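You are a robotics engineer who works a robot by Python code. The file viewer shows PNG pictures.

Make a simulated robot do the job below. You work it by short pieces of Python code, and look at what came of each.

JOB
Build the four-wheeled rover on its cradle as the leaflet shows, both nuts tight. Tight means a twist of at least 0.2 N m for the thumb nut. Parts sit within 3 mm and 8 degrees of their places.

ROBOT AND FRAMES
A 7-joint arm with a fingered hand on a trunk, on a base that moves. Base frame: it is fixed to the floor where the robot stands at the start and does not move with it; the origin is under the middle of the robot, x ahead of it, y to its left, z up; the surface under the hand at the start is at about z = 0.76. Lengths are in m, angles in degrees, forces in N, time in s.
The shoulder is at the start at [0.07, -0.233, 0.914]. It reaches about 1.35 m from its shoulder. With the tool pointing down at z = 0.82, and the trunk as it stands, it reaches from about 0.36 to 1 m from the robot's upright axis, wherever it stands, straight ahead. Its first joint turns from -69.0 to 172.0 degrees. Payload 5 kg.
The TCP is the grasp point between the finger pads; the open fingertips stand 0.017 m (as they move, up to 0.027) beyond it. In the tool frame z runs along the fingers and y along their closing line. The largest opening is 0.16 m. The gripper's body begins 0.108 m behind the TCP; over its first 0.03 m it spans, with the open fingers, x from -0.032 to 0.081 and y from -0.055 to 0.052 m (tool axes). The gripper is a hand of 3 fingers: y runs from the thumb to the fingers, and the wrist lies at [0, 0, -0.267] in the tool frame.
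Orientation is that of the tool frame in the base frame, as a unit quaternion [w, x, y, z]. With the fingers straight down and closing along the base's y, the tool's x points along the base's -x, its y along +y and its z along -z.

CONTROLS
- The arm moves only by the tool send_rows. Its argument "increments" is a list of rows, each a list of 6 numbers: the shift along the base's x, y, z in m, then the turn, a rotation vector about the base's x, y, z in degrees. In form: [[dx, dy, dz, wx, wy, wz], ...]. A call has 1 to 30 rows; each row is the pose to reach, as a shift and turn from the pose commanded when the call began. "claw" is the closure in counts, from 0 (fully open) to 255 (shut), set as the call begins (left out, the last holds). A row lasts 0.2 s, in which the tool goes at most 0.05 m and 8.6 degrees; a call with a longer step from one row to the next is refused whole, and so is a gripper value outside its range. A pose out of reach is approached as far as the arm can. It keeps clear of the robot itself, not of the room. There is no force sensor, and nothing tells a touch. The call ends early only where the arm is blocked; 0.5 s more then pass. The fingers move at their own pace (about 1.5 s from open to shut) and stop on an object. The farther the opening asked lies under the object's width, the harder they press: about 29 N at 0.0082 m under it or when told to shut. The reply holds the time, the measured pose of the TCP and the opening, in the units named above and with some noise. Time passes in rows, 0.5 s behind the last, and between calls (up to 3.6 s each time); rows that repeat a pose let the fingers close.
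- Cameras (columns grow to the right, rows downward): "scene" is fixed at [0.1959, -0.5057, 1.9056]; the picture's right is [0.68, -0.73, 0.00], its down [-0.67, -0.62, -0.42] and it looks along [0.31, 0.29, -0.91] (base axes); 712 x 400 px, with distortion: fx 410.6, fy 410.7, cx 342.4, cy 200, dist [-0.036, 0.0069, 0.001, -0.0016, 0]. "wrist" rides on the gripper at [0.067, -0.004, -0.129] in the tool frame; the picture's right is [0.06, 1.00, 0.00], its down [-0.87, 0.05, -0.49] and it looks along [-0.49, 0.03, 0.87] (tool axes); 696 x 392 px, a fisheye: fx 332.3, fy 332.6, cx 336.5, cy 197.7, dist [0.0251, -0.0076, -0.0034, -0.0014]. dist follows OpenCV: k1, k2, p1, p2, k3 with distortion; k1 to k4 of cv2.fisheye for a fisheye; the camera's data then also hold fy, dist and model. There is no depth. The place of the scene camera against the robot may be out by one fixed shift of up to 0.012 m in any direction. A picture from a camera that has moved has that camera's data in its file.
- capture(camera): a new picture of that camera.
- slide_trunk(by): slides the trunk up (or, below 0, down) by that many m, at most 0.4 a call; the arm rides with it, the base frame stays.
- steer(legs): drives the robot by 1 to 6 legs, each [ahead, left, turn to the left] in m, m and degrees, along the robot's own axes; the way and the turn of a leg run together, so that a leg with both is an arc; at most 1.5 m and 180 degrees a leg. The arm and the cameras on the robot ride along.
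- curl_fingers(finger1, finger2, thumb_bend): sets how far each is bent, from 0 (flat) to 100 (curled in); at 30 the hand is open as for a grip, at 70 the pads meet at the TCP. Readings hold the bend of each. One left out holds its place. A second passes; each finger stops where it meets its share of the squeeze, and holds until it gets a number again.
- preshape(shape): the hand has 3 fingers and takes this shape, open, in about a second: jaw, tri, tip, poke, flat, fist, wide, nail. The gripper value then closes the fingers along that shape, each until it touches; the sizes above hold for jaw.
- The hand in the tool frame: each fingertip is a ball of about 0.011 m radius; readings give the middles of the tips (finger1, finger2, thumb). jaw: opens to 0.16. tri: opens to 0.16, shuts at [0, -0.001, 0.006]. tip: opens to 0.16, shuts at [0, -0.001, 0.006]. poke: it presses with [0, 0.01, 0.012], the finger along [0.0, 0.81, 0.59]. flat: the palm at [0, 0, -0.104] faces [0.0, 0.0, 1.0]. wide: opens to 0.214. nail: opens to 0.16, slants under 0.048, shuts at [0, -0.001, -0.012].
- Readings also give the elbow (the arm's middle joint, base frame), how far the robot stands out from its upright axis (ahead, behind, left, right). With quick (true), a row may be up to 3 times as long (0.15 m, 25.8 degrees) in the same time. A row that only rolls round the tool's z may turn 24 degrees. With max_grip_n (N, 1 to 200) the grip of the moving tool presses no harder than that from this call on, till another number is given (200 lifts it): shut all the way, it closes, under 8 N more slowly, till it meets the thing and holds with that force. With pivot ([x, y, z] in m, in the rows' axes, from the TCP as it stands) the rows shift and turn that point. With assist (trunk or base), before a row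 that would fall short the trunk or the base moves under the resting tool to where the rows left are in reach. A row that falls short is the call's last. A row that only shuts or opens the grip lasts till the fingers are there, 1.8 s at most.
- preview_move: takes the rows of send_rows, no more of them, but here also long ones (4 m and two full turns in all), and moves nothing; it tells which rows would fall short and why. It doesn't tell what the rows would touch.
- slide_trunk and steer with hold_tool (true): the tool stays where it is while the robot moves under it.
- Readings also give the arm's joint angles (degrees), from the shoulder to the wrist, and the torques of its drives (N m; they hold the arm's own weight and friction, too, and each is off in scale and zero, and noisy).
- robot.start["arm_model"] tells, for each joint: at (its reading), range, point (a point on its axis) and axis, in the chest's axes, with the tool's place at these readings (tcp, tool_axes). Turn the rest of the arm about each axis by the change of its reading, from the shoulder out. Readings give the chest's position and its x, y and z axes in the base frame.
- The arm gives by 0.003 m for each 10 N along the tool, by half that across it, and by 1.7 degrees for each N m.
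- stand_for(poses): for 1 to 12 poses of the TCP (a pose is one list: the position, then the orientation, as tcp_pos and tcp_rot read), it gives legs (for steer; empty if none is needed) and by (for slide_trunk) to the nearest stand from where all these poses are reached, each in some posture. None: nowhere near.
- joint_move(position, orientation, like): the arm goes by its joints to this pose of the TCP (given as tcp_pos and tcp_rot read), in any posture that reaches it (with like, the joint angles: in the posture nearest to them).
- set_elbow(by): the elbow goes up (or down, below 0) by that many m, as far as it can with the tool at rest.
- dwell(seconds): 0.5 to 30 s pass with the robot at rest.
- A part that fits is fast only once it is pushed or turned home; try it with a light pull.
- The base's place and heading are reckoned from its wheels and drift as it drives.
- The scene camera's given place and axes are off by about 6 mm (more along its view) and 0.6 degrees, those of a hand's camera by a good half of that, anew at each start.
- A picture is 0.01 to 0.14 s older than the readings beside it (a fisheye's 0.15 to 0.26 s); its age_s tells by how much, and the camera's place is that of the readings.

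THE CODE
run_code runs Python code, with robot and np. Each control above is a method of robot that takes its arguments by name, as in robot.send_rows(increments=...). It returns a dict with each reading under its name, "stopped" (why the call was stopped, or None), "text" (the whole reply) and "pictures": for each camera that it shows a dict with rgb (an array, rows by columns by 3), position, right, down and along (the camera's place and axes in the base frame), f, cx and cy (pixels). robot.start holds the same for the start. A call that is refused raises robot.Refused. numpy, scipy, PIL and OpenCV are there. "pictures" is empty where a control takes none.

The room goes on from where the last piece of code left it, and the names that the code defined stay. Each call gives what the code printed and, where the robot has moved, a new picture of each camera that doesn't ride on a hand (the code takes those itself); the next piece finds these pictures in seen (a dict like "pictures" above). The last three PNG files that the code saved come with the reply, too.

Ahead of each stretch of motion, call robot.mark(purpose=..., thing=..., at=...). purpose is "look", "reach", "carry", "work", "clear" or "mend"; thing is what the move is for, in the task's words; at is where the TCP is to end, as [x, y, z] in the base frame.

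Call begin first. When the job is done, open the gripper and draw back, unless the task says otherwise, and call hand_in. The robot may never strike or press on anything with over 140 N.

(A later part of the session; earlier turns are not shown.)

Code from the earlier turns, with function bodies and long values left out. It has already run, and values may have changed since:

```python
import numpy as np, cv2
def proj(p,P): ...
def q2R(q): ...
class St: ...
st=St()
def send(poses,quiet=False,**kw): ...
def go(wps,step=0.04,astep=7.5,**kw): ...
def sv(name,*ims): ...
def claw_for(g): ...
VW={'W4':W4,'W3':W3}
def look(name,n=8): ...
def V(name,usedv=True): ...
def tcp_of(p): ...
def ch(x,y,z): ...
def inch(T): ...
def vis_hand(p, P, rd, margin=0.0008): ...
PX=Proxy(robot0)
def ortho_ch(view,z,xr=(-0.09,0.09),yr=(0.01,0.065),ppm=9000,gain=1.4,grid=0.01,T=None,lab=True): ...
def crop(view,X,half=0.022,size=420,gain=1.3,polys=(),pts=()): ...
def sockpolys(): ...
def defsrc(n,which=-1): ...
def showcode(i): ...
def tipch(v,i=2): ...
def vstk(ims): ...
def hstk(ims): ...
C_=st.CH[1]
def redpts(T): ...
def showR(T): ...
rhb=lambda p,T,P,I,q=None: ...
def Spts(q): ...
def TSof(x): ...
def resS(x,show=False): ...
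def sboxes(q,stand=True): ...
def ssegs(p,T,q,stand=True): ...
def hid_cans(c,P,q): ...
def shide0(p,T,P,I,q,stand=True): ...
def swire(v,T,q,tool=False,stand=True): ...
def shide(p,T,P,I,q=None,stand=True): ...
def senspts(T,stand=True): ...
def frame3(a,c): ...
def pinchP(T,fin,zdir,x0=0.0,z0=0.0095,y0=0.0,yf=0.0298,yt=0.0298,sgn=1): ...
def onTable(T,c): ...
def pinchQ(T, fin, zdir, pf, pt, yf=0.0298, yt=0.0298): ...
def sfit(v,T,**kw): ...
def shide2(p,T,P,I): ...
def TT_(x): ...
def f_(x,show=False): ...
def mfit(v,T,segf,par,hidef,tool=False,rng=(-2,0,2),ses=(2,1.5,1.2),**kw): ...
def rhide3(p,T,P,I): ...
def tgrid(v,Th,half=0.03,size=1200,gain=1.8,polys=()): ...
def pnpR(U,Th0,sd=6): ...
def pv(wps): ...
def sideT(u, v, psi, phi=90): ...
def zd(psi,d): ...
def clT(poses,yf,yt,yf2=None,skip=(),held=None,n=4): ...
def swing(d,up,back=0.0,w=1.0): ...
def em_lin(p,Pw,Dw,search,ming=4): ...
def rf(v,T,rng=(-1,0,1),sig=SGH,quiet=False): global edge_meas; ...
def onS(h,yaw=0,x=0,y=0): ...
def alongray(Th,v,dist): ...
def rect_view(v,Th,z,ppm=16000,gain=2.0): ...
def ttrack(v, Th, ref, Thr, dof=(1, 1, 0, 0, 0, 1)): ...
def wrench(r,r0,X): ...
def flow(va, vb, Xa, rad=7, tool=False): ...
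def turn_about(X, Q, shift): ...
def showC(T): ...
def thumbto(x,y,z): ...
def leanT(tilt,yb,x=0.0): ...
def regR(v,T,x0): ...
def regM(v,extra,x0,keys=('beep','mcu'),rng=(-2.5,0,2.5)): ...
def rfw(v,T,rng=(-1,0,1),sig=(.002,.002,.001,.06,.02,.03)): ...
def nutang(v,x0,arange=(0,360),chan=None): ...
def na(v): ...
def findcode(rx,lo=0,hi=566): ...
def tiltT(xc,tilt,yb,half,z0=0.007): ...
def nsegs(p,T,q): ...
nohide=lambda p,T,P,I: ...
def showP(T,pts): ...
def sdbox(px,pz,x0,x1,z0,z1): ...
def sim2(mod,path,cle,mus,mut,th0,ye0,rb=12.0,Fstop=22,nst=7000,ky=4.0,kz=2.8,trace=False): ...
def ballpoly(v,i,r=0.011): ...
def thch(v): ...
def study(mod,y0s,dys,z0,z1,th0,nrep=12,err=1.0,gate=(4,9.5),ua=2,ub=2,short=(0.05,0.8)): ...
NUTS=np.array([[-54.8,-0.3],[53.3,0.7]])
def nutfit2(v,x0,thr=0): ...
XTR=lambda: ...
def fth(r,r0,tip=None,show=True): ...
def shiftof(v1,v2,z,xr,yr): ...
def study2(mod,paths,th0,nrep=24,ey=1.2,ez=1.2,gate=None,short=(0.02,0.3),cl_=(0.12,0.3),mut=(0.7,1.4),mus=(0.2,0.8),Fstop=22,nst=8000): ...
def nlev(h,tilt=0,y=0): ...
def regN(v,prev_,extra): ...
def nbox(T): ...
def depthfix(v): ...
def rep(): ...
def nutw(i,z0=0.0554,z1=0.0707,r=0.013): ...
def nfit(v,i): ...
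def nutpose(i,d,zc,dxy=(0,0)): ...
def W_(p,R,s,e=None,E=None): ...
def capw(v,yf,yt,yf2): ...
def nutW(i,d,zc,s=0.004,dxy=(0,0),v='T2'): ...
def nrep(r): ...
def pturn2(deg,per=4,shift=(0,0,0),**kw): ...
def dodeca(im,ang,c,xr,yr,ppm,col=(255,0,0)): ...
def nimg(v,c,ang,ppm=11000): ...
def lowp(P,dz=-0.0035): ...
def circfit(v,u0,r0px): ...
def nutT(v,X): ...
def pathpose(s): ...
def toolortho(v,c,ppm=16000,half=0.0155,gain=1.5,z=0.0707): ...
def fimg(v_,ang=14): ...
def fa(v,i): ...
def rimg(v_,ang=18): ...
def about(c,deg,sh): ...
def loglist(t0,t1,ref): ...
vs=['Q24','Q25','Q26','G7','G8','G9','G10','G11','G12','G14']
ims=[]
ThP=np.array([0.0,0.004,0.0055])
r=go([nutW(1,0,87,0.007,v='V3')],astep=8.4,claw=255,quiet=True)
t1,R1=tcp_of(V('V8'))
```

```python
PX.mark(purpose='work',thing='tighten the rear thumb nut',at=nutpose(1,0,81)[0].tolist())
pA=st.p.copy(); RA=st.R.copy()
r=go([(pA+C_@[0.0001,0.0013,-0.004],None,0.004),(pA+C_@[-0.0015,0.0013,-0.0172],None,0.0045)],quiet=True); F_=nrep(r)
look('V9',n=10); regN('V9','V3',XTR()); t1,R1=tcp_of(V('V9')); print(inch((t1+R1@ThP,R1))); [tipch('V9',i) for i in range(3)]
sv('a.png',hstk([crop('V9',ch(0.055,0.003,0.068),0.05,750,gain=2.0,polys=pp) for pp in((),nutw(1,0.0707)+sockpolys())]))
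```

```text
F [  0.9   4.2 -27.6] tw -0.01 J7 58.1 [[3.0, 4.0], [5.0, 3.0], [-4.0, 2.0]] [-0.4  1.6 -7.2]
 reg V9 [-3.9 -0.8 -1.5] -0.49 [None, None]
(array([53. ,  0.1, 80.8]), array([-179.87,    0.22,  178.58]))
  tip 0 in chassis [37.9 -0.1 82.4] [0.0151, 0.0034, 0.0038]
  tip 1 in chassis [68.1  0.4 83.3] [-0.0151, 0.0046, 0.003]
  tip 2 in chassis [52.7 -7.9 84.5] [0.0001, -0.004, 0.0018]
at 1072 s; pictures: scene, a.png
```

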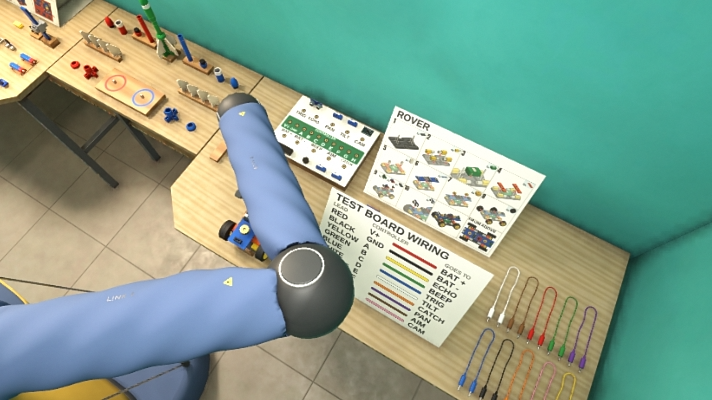

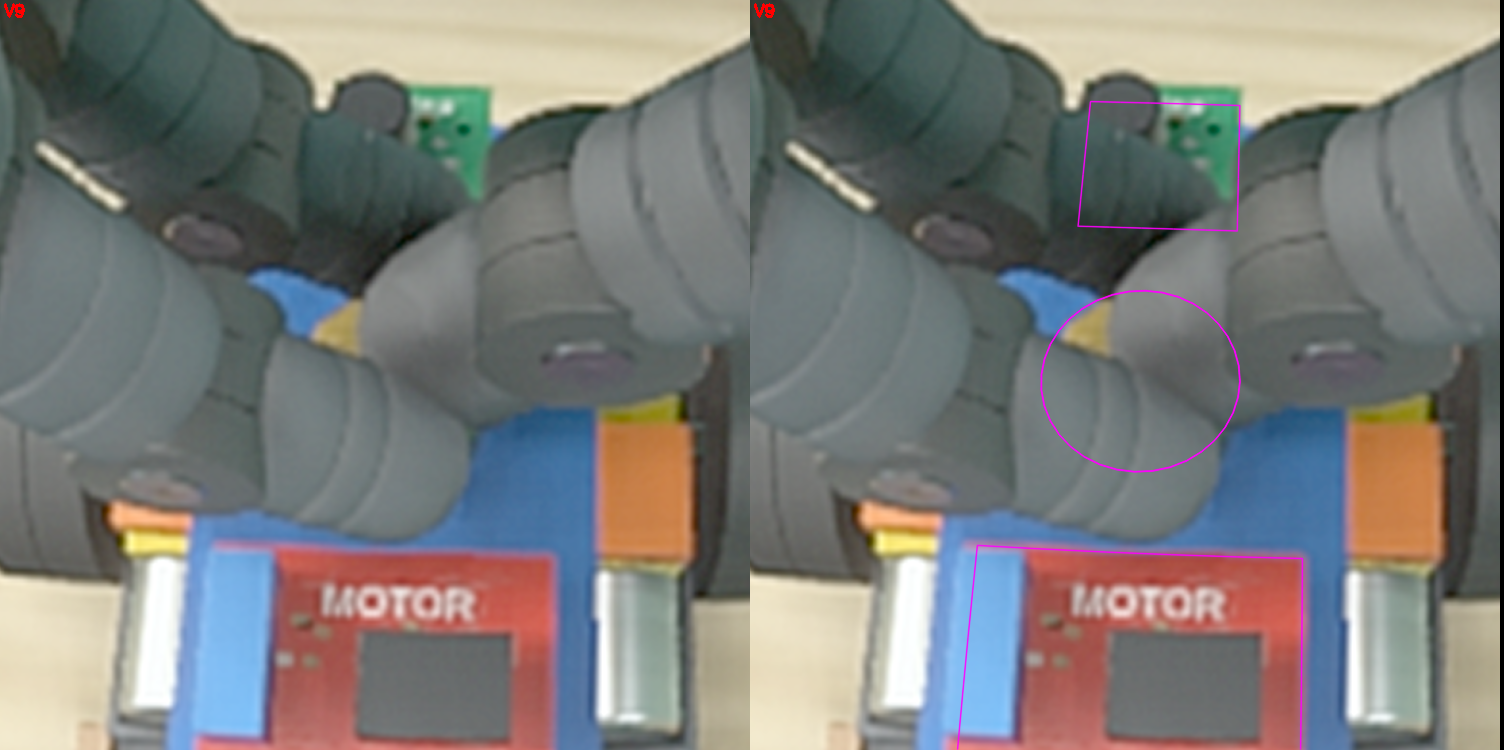

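```python
c=st.p+st.R@ThP
r=send([about(c,0,(-0.3,0,-3.5)),about(c,-13.5,(-0.5,0,-3.5)),about(c,-27,(-0.5,0,-3.5))],quick=True,quiet=True); F_=nrep(r)
look('V10',n=10); regN('V10','V6',XTR()); t1,R1=tcp_of(V('V10')); print(inch((t1+R1@ThP,R1))); [tipch('V10',i) for i in range(3)]
sv('a.png',hstk([crop('V10',ch(0.055,0.003,0.068),0.05,750,gain=2.0,polys=pp) for pp in((),nutw(1,0.0707)+sockpolys())]))
```

```text
F [ -3.9  -2.6 -30. ] tw 0.07 J7 84.2 [[3.0, 4.0], [5.0, 3.0], [-4.0, 0.0]] [ 0.9  1.9 -8.8]
 reg V10 [-3.   0.5  1.3] 2.85 [None, None]
(array([55.5,  6.8, 83.3]), array([179.38,   0.61, 155.22]))
  tip 0 in chassis [41.7 12.2 85.1] [0.0148, 0.0032, 0.0035]
  tip 1 in chassis [69.4  1.  86. ] [-0.0151, 0.0046, 0.003]
  tip 2 in chassis [52.1 -0.1 88.2] [0.0001, -0.0036, 0.0005]
at 1073 s; pictures: scene, a.png
```

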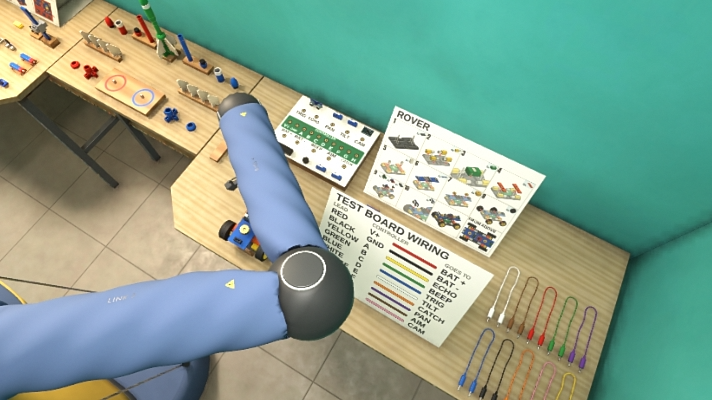

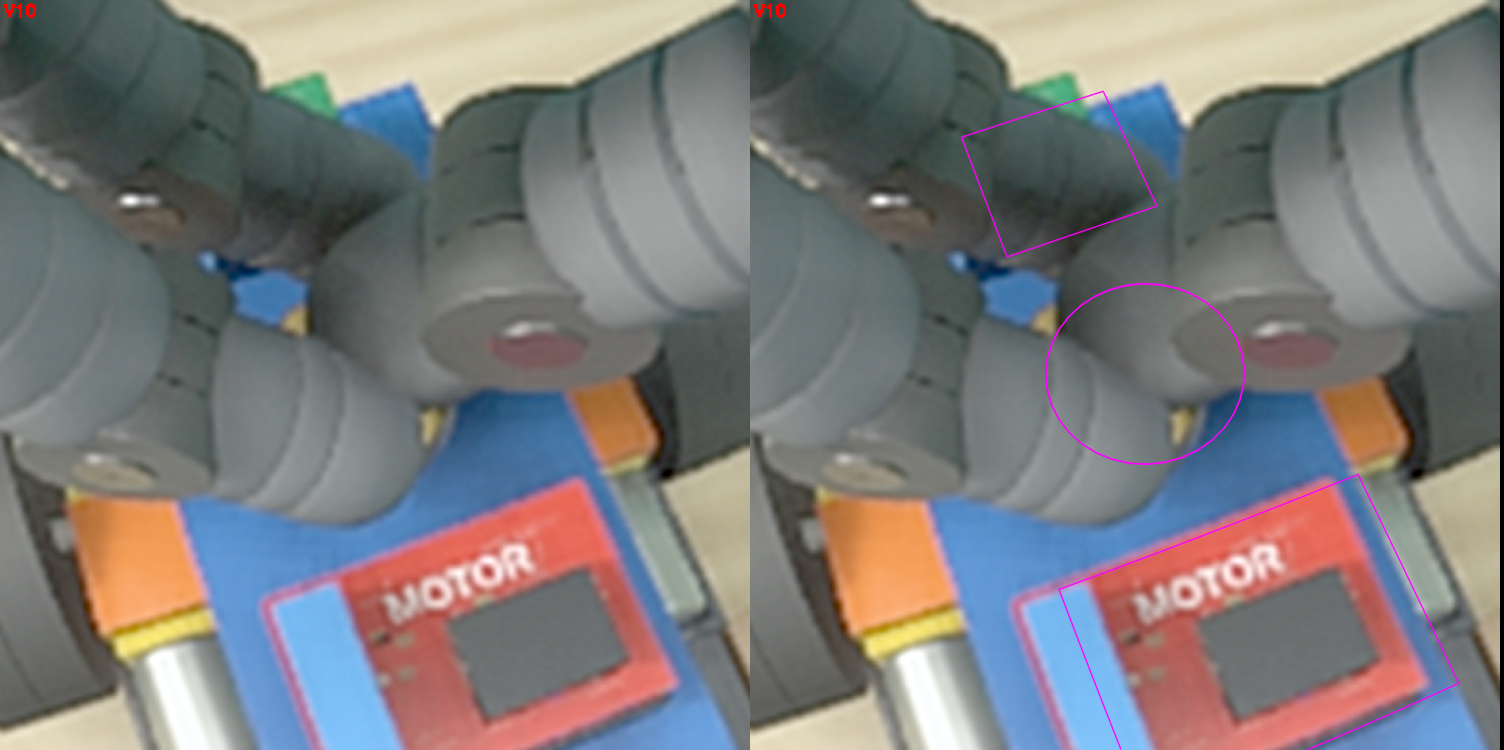

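```python
PX.mark(purpose='clear',thing='rear thumb nut',at=nutpose(1,0,90)[0].tolist())
c=st.p+st.R@ThP
r=send([about(c,0,(1,0,11)),about(c,0,(2,0,22))],quiet=True)
r=go([(pA+C_@[0,0.0013,0.001],RA,0.01)],astep=8.4,claw=claw_for(0.024),quiet=True); F_=nrep(r)
look('V11',n=20); regN('V11','V3',XTR()); t1,R1=tcp_of(V('V11')); print(inch((t1+R1@ThP,R1)),nfit('V11',1))
sv('a.png',hstk([rimg(v_) for v_ in ('V3','V7','V11')]))
sv('b.png',hstk([crop(v_,ch(0.055,0.003,0.068),0.05,750,gain=2.0) for v_ in('V8','V11')]))
```

```text
F [ 0.2 -0.1 -0.6] tw 0.09 J7 58.4 [[22.0, 5.0], [22.0, 6.0], [-24.0, 5.0]] [1.8 1.5 1.3]
 reg V11 [-3.5  1.3 -0.9] -0.39 [None, ([53.3, 0.7], 22.8, 139)]
(array([54.1,  0.8, 89. ]), array([-1.7974e+02,  1.0000e-01,  1.7873e+02])) ([53.3, 0.7], 12.76, 22.8, 139)
at 1075 s; pictures: scene, a.png, b.png
```

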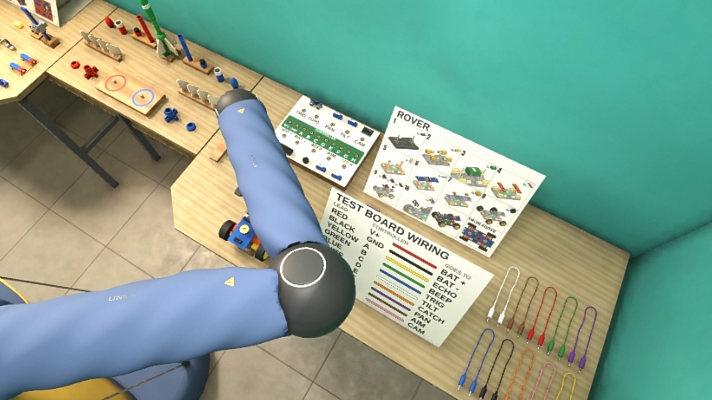

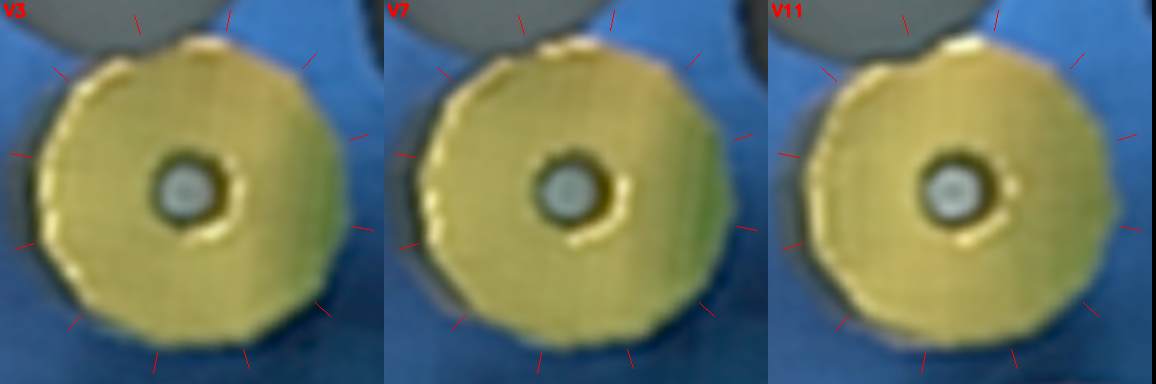

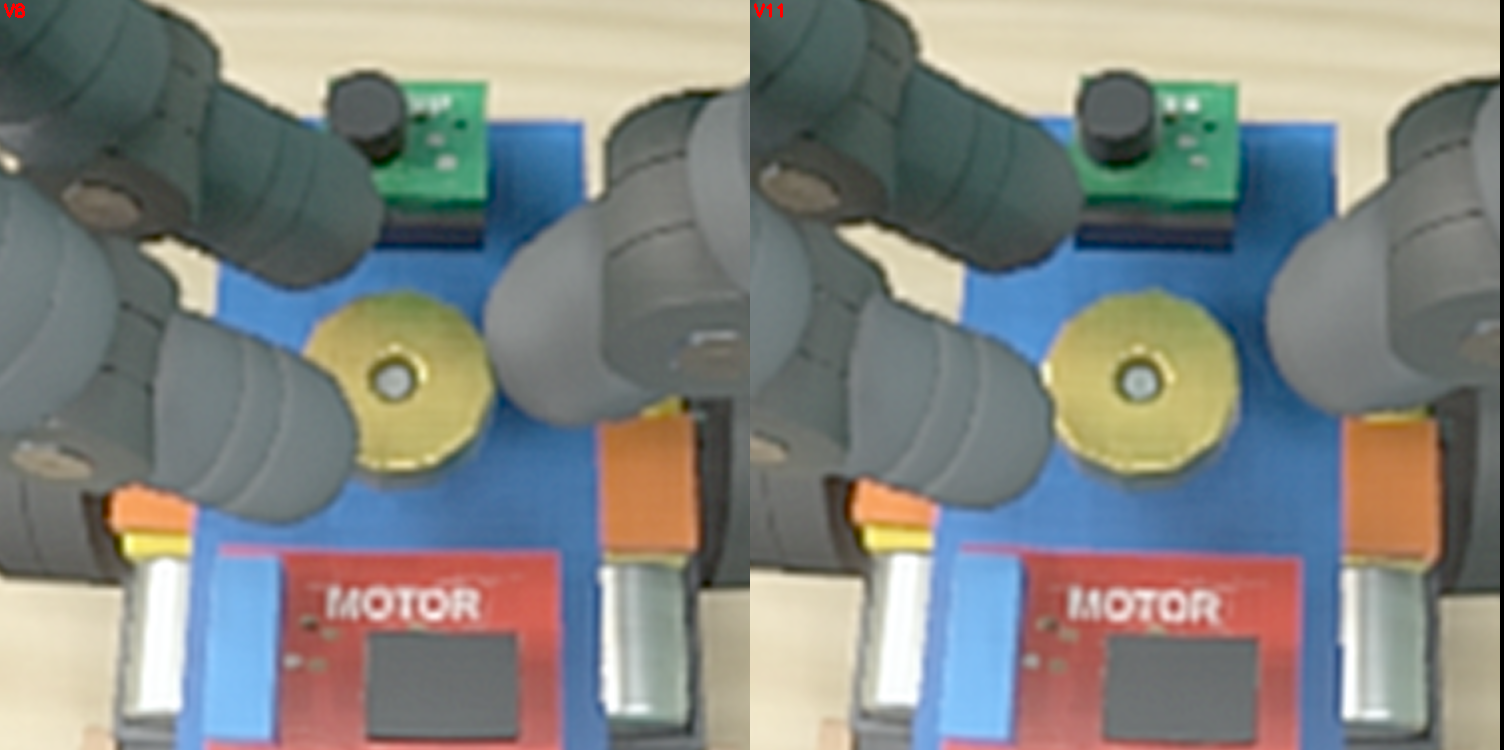

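```python
look('V12',n=80); regN('V12','V11',XTR())
def tex(v,i=1,half=0.0135,ppm=14000):
    c=NUTS[i]/1000; p=V(v); xs=np.arange(-half,half,1/ppm); X,Y=np.meshgrid(xs,-xs)
    P=st.CH[0]+np.stack([X+c[0],Y+c[1],np.full_like(X,0.0707)],-1).reshape(-1,3)@C_.T
    u=proj(p,P).reshape(len(xs),len(xs),2).astype(np.float32)
    im=cv2.remap(VW[v]['rgb'].astype(np.float32),u[...,0],u[...,1],cv2.INTER_CUBIC)
    g=im[...,:2].mean(2); R_=np.hypot(X,Y); m=((R_<0.0108)&(R_>0.0045)).astype(np.float32)
    bl=cv2.GaussianBlur(g*m,(0,0),25)/(cv2.GaussianBlur(g*0+m,(0,0),25)+1e-6)
    d=(g-bl)/bl*m; o=np.clip(128+d*2500,0,255); o[R_<0.0045]=np.clip(g[R_<0.0045]*1.2,0,255)
    o=cv2.cvtColor(o.astype(np.uint8),cv2.COLOR_GRAY2RGB); cv2.putText(o,v,(4,18),0,0.6,(255,0,0),2); return o
vs=['R80','R82','T1','T2','T6','T18','V1','V3','V5','V7','V11','V12']
ims=[tex(v) for v in vs]
sv('a.png',vstk([hstk(ims[:4]),hstk(ims[4:8]),hstk(ims[8:])]))
```

```text
reg V12 [-3.5  1.4 -0.9] -0.49 [None, ([53.3, 0.7], 23.1, 140)]
at 1075 s; pictures: a.png
```

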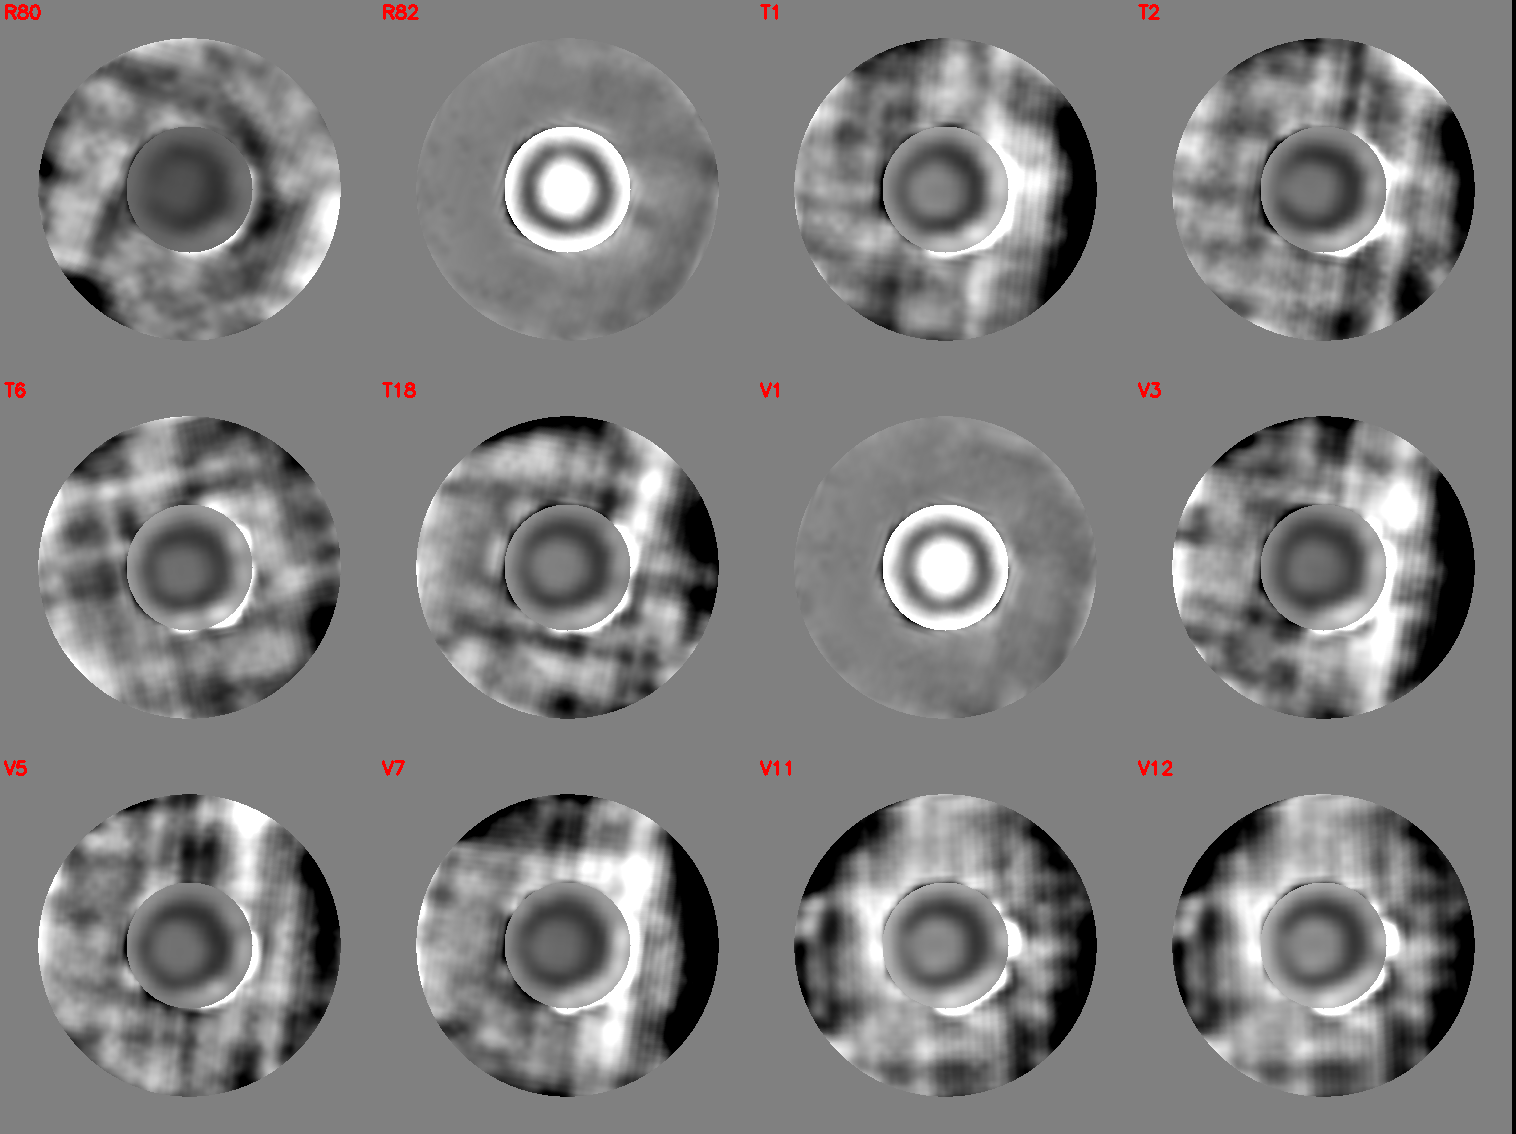

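```python
st.rx['V10']=st.rx['V9'].copy(); st.dv['V10']=st.dv['V9'].copy()
def big(v,ang):
    xr=(0.0283,0.0693); yr=(-0.0198,0.0212)
    return dodeca(ortho_ch(v,0.0707,xr,yr,ppm=12000,gain=2.2,grid=0.5),ang,NUTS[1],xr,yr,12000)
sv('a.png',hstk([big(v,15) for v in('V6','V9','V10')]))
print(defsrc('dodeca')); print(defsrc('nutfit2'))
```

```text
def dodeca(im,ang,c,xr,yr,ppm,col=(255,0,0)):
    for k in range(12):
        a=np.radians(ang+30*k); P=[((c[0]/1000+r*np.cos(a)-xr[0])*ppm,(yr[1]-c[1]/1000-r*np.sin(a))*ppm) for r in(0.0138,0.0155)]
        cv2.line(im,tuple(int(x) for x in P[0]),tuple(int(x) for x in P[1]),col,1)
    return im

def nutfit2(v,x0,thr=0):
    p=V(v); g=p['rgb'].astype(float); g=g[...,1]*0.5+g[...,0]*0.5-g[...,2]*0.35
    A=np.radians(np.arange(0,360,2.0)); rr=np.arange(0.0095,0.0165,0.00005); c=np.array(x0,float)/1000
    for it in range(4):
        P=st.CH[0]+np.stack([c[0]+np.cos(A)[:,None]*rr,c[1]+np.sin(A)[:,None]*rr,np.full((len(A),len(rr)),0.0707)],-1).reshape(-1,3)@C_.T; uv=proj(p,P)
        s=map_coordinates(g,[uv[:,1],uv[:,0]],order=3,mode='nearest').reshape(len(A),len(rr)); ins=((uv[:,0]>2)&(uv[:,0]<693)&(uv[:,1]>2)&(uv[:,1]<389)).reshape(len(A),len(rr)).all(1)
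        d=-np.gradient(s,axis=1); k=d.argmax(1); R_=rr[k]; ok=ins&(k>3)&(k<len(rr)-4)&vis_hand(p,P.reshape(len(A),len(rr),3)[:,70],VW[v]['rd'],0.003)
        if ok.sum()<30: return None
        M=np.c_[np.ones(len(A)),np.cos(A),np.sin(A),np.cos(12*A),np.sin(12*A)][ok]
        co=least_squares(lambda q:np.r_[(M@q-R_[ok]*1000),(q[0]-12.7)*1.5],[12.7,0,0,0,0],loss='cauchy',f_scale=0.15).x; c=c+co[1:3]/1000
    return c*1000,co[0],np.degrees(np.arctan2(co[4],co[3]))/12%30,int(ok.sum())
at 1075 s; pictures: a.png
```

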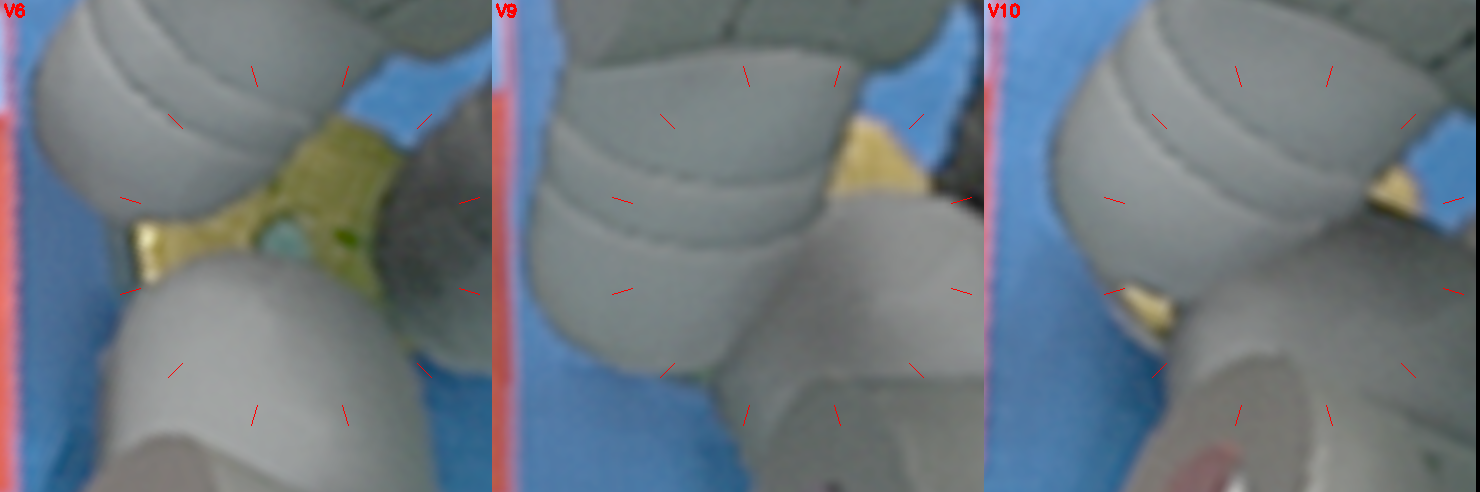

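```python
def zo(v,xr,yr,ang=15,ppm=30000):
    return dodeca(ortho_ch(v,0.0707,xr,yr,ppm=ppm,gain=2.2,grid=0.5),ang,NUTS[1],xr,yr,ppm)
sv('a.png',vstk([hstk([zo(v,(0.055,0.071),(0.0,0.016)) for v in('V9','V10','V11')]),hstk([zo(v,(0.035,0.051),(-0.013,0.003)) for v in('V6','V10','V11')])]))
```

```text
at 1075 s; pictures: a.png
```

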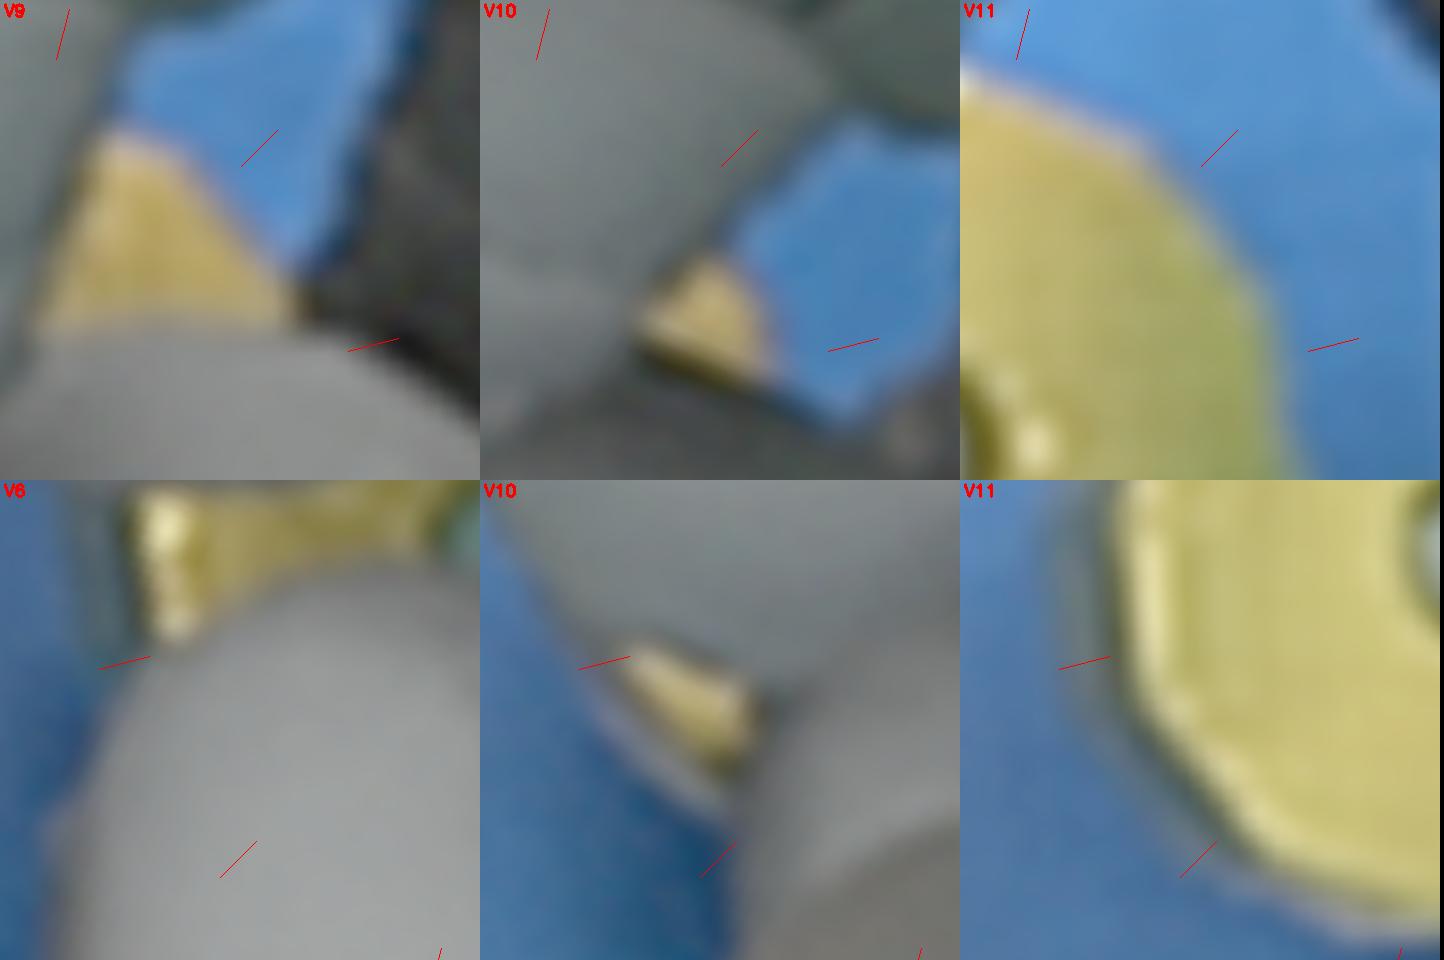

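```python
out=[]
for v in VW:
    if v not in st.dv or 'rd' not in VW[v] or VW[v]['rd'].get('clock',0)<440: continue
    p=V(v)
    for i in (0,1):
        X=ch(NUTS[i][0]/1000,NUTS[i][1]/1000,0.065); d=X-p['position']; D=np.linalg.norm(d); el=np.degrees(np.arcsin(-d[2]/D)); u=proj(p,X)
        if d@p['along']>0.3*D and 30<u[0]<666 and 20<u[1]<372 and D<0.26 and vis_hand(p,X[None],VW[v]['rd'],0.012)[0]: out.append((round(el),round(D*1000),v,i))
out.sort(); print(out[:16])
ims=[crop(v,ch(NUTS[i][0]/1000,NUTS[i][1]/1000,0.064),0.026,380,gain=1.8) for el,D,v,i in out[:24:3]]
sv('a.png',vstk([hstk(ims[:4]),hstk(ims[4:8])]))
```

```text
[(22, 224, 'WD10', 1), (22, 226, 'WD9', 1), (29, 202, 'WC12', 1), (30, 201, 'WC13', 1), (30, 201, 'WC14', 1), (30, 202, 'WC15', 1), (33, 185, 'WC2', 1), (34, 182, 'WC3', 1), (34, 182, 'WC4', 1), (34, 218, 'G34', 1), (35, 179, 'WC6', 1), (35, 180, 'WC5', 1), (35, 251, 'R1', 1), (37, 174, 'WC10', 1), (38, 171, 'WC11', 1), (38, 171, 'WC8', 1)]
at 1075 s; pictures: a.png
```

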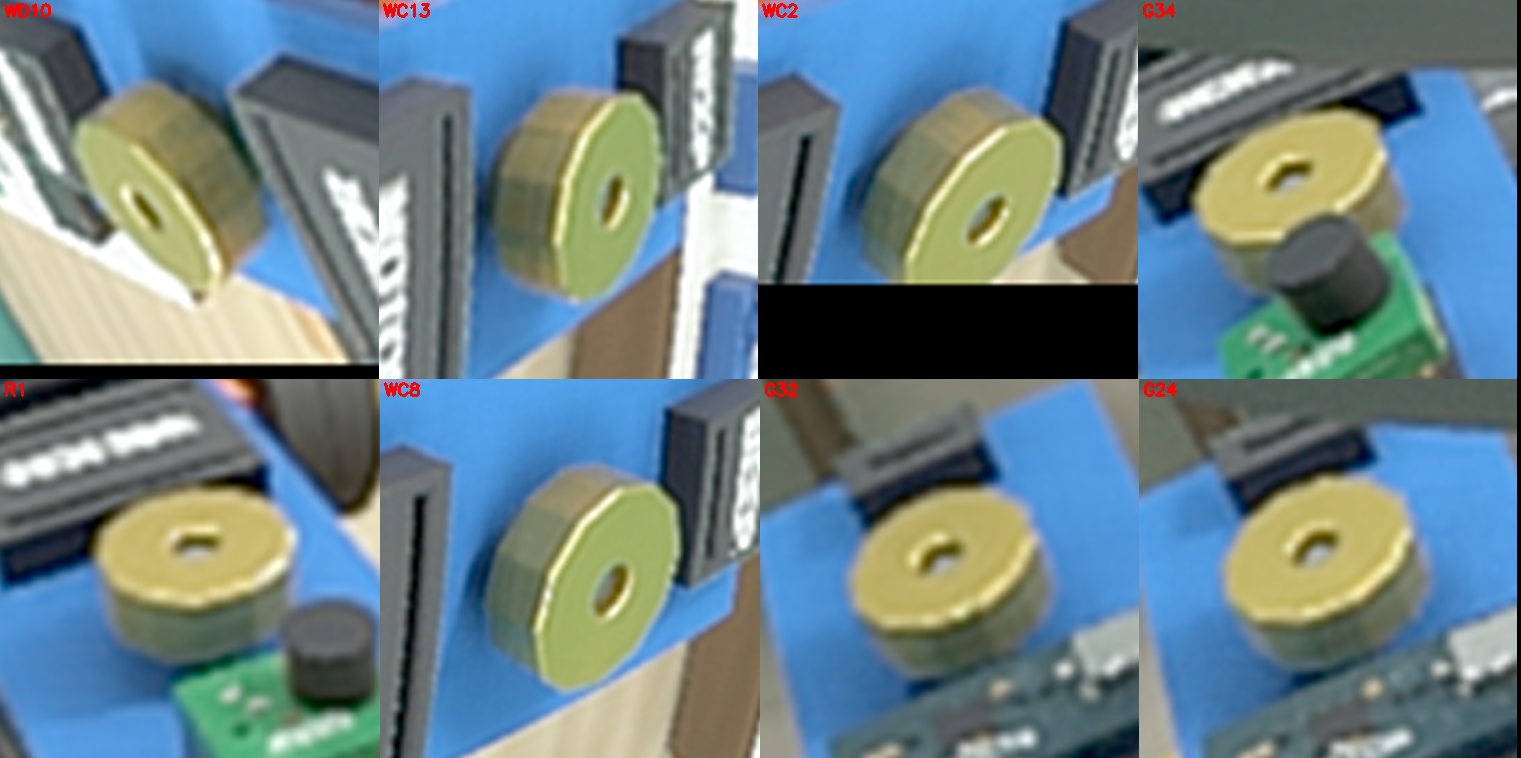

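```python
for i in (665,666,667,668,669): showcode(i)
print(defsrc('clear'))
```

```text
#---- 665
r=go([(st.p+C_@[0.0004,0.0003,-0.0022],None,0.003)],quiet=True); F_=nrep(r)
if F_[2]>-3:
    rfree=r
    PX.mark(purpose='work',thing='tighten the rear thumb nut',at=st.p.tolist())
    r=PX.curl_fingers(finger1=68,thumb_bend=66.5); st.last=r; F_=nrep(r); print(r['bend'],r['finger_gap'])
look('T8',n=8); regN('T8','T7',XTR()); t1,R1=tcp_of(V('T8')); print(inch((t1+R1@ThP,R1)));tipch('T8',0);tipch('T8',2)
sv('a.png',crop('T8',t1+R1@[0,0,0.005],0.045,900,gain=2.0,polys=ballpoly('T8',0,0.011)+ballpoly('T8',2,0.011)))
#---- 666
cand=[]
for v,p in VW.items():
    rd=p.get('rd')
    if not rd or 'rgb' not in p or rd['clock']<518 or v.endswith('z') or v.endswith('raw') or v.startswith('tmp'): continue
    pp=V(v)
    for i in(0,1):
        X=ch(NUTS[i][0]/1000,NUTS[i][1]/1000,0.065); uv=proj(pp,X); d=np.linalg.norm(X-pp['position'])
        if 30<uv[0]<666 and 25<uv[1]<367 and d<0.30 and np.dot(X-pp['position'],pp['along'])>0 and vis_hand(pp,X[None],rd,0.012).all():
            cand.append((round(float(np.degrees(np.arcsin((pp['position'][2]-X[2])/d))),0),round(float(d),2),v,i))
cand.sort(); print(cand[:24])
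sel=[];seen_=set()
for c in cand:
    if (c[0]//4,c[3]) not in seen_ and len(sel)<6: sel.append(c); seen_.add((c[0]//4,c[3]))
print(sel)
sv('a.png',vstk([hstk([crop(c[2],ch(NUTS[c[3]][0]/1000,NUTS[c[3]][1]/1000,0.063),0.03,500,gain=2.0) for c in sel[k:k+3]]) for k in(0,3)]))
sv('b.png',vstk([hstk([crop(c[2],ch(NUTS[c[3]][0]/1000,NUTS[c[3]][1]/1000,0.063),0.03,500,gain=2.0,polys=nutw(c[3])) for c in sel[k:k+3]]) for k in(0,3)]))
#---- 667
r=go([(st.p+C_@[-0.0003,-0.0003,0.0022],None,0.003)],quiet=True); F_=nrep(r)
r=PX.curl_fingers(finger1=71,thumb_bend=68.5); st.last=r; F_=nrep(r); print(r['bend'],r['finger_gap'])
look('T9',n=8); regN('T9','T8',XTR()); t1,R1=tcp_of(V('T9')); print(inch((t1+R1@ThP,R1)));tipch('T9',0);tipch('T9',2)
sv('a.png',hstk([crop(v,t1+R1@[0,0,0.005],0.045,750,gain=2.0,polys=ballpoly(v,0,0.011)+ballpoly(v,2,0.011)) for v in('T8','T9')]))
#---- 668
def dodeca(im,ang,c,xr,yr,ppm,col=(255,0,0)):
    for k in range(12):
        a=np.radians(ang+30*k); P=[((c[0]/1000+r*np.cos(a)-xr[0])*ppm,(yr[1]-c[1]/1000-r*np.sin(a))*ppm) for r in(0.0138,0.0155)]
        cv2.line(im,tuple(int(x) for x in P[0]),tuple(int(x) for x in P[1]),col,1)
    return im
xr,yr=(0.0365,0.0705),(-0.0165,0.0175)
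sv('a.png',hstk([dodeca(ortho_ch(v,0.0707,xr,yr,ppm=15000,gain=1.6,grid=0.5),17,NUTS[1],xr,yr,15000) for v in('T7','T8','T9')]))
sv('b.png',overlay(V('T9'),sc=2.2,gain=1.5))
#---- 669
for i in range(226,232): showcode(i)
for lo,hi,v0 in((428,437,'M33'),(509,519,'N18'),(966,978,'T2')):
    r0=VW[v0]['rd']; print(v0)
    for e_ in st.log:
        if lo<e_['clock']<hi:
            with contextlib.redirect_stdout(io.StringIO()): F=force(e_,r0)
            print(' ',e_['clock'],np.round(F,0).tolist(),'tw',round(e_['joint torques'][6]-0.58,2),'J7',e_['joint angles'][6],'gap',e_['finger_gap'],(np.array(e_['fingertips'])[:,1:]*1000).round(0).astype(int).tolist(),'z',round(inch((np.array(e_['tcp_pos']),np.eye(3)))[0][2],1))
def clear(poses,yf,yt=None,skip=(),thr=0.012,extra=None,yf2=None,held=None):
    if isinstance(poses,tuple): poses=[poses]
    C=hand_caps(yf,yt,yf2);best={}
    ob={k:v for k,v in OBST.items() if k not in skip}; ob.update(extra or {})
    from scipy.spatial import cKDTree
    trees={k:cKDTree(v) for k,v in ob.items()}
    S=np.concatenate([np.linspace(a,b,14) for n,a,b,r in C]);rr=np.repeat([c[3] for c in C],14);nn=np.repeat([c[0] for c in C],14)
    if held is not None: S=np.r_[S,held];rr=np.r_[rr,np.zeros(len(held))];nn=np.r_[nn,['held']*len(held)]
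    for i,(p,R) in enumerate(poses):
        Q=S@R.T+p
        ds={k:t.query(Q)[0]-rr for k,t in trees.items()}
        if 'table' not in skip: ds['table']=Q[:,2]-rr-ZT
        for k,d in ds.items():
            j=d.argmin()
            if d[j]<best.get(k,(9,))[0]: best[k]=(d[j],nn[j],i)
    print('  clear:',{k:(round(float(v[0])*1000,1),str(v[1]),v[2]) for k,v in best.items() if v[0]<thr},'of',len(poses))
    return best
at 1075 s; pictures: none, as the robot has not moved
```

```python
ims=[]
for v in('T7','T8','T9','T11'):
    ims.append(crop(v,ch(0.0533,0.0007,0.068),0.04,740,gain=2.2,polys=ballpoly(v,0,0.011)+ballpoly(v,2,0.011)))
    print(v,[tipch(v,i) is None for i in(0,2)])
sv('a.png',vstk([hstk(ims[:2]),hstk(ims[2:])]))
print(defsrc('hand_caps'))
```

```text
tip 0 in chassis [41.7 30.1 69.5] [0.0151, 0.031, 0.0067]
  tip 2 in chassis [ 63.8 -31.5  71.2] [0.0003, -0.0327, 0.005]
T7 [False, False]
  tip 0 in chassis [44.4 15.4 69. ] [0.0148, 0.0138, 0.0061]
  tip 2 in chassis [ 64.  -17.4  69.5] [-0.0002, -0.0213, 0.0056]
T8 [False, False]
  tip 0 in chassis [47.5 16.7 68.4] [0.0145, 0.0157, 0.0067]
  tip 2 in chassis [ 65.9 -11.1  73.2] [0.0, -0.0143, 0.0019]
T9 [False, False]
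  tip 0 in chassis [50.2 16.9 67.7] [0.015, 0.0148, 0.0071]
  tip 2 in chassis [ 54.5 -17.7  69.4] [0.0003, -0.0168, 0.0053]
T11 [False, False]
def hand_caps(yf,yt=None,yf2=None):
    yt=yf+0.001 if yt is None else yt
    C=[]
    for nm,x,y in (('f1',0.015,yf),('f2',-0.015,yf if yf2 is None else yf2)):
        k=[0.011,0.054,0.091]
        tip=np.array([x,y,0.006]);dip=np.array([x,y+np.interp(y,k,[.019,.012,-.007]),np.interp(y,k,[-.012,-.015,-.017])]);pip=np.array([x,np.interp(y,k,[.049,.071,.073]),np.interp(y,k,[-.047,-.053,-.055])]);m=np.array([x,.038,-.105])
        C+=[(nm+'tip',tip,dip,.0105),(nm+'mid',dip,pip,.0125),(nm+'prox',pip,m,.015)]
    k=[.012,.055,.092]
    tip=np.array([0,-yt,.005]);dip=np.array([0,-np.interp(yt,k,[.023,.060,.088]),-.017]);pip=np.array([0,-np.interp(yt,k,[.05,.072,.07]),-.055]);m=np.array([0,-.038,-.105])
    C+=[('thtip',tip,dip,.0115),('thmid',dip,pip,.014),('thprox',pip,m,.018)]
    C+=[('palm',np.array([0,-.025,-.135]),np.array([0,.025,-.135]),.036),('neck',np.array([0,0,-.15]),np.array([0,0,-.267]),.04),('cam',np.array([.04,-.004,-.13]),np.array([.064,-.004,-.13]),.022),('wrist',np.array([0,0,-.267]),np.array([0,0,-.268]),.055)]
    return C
at 1075 s; pictures: a.png
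```

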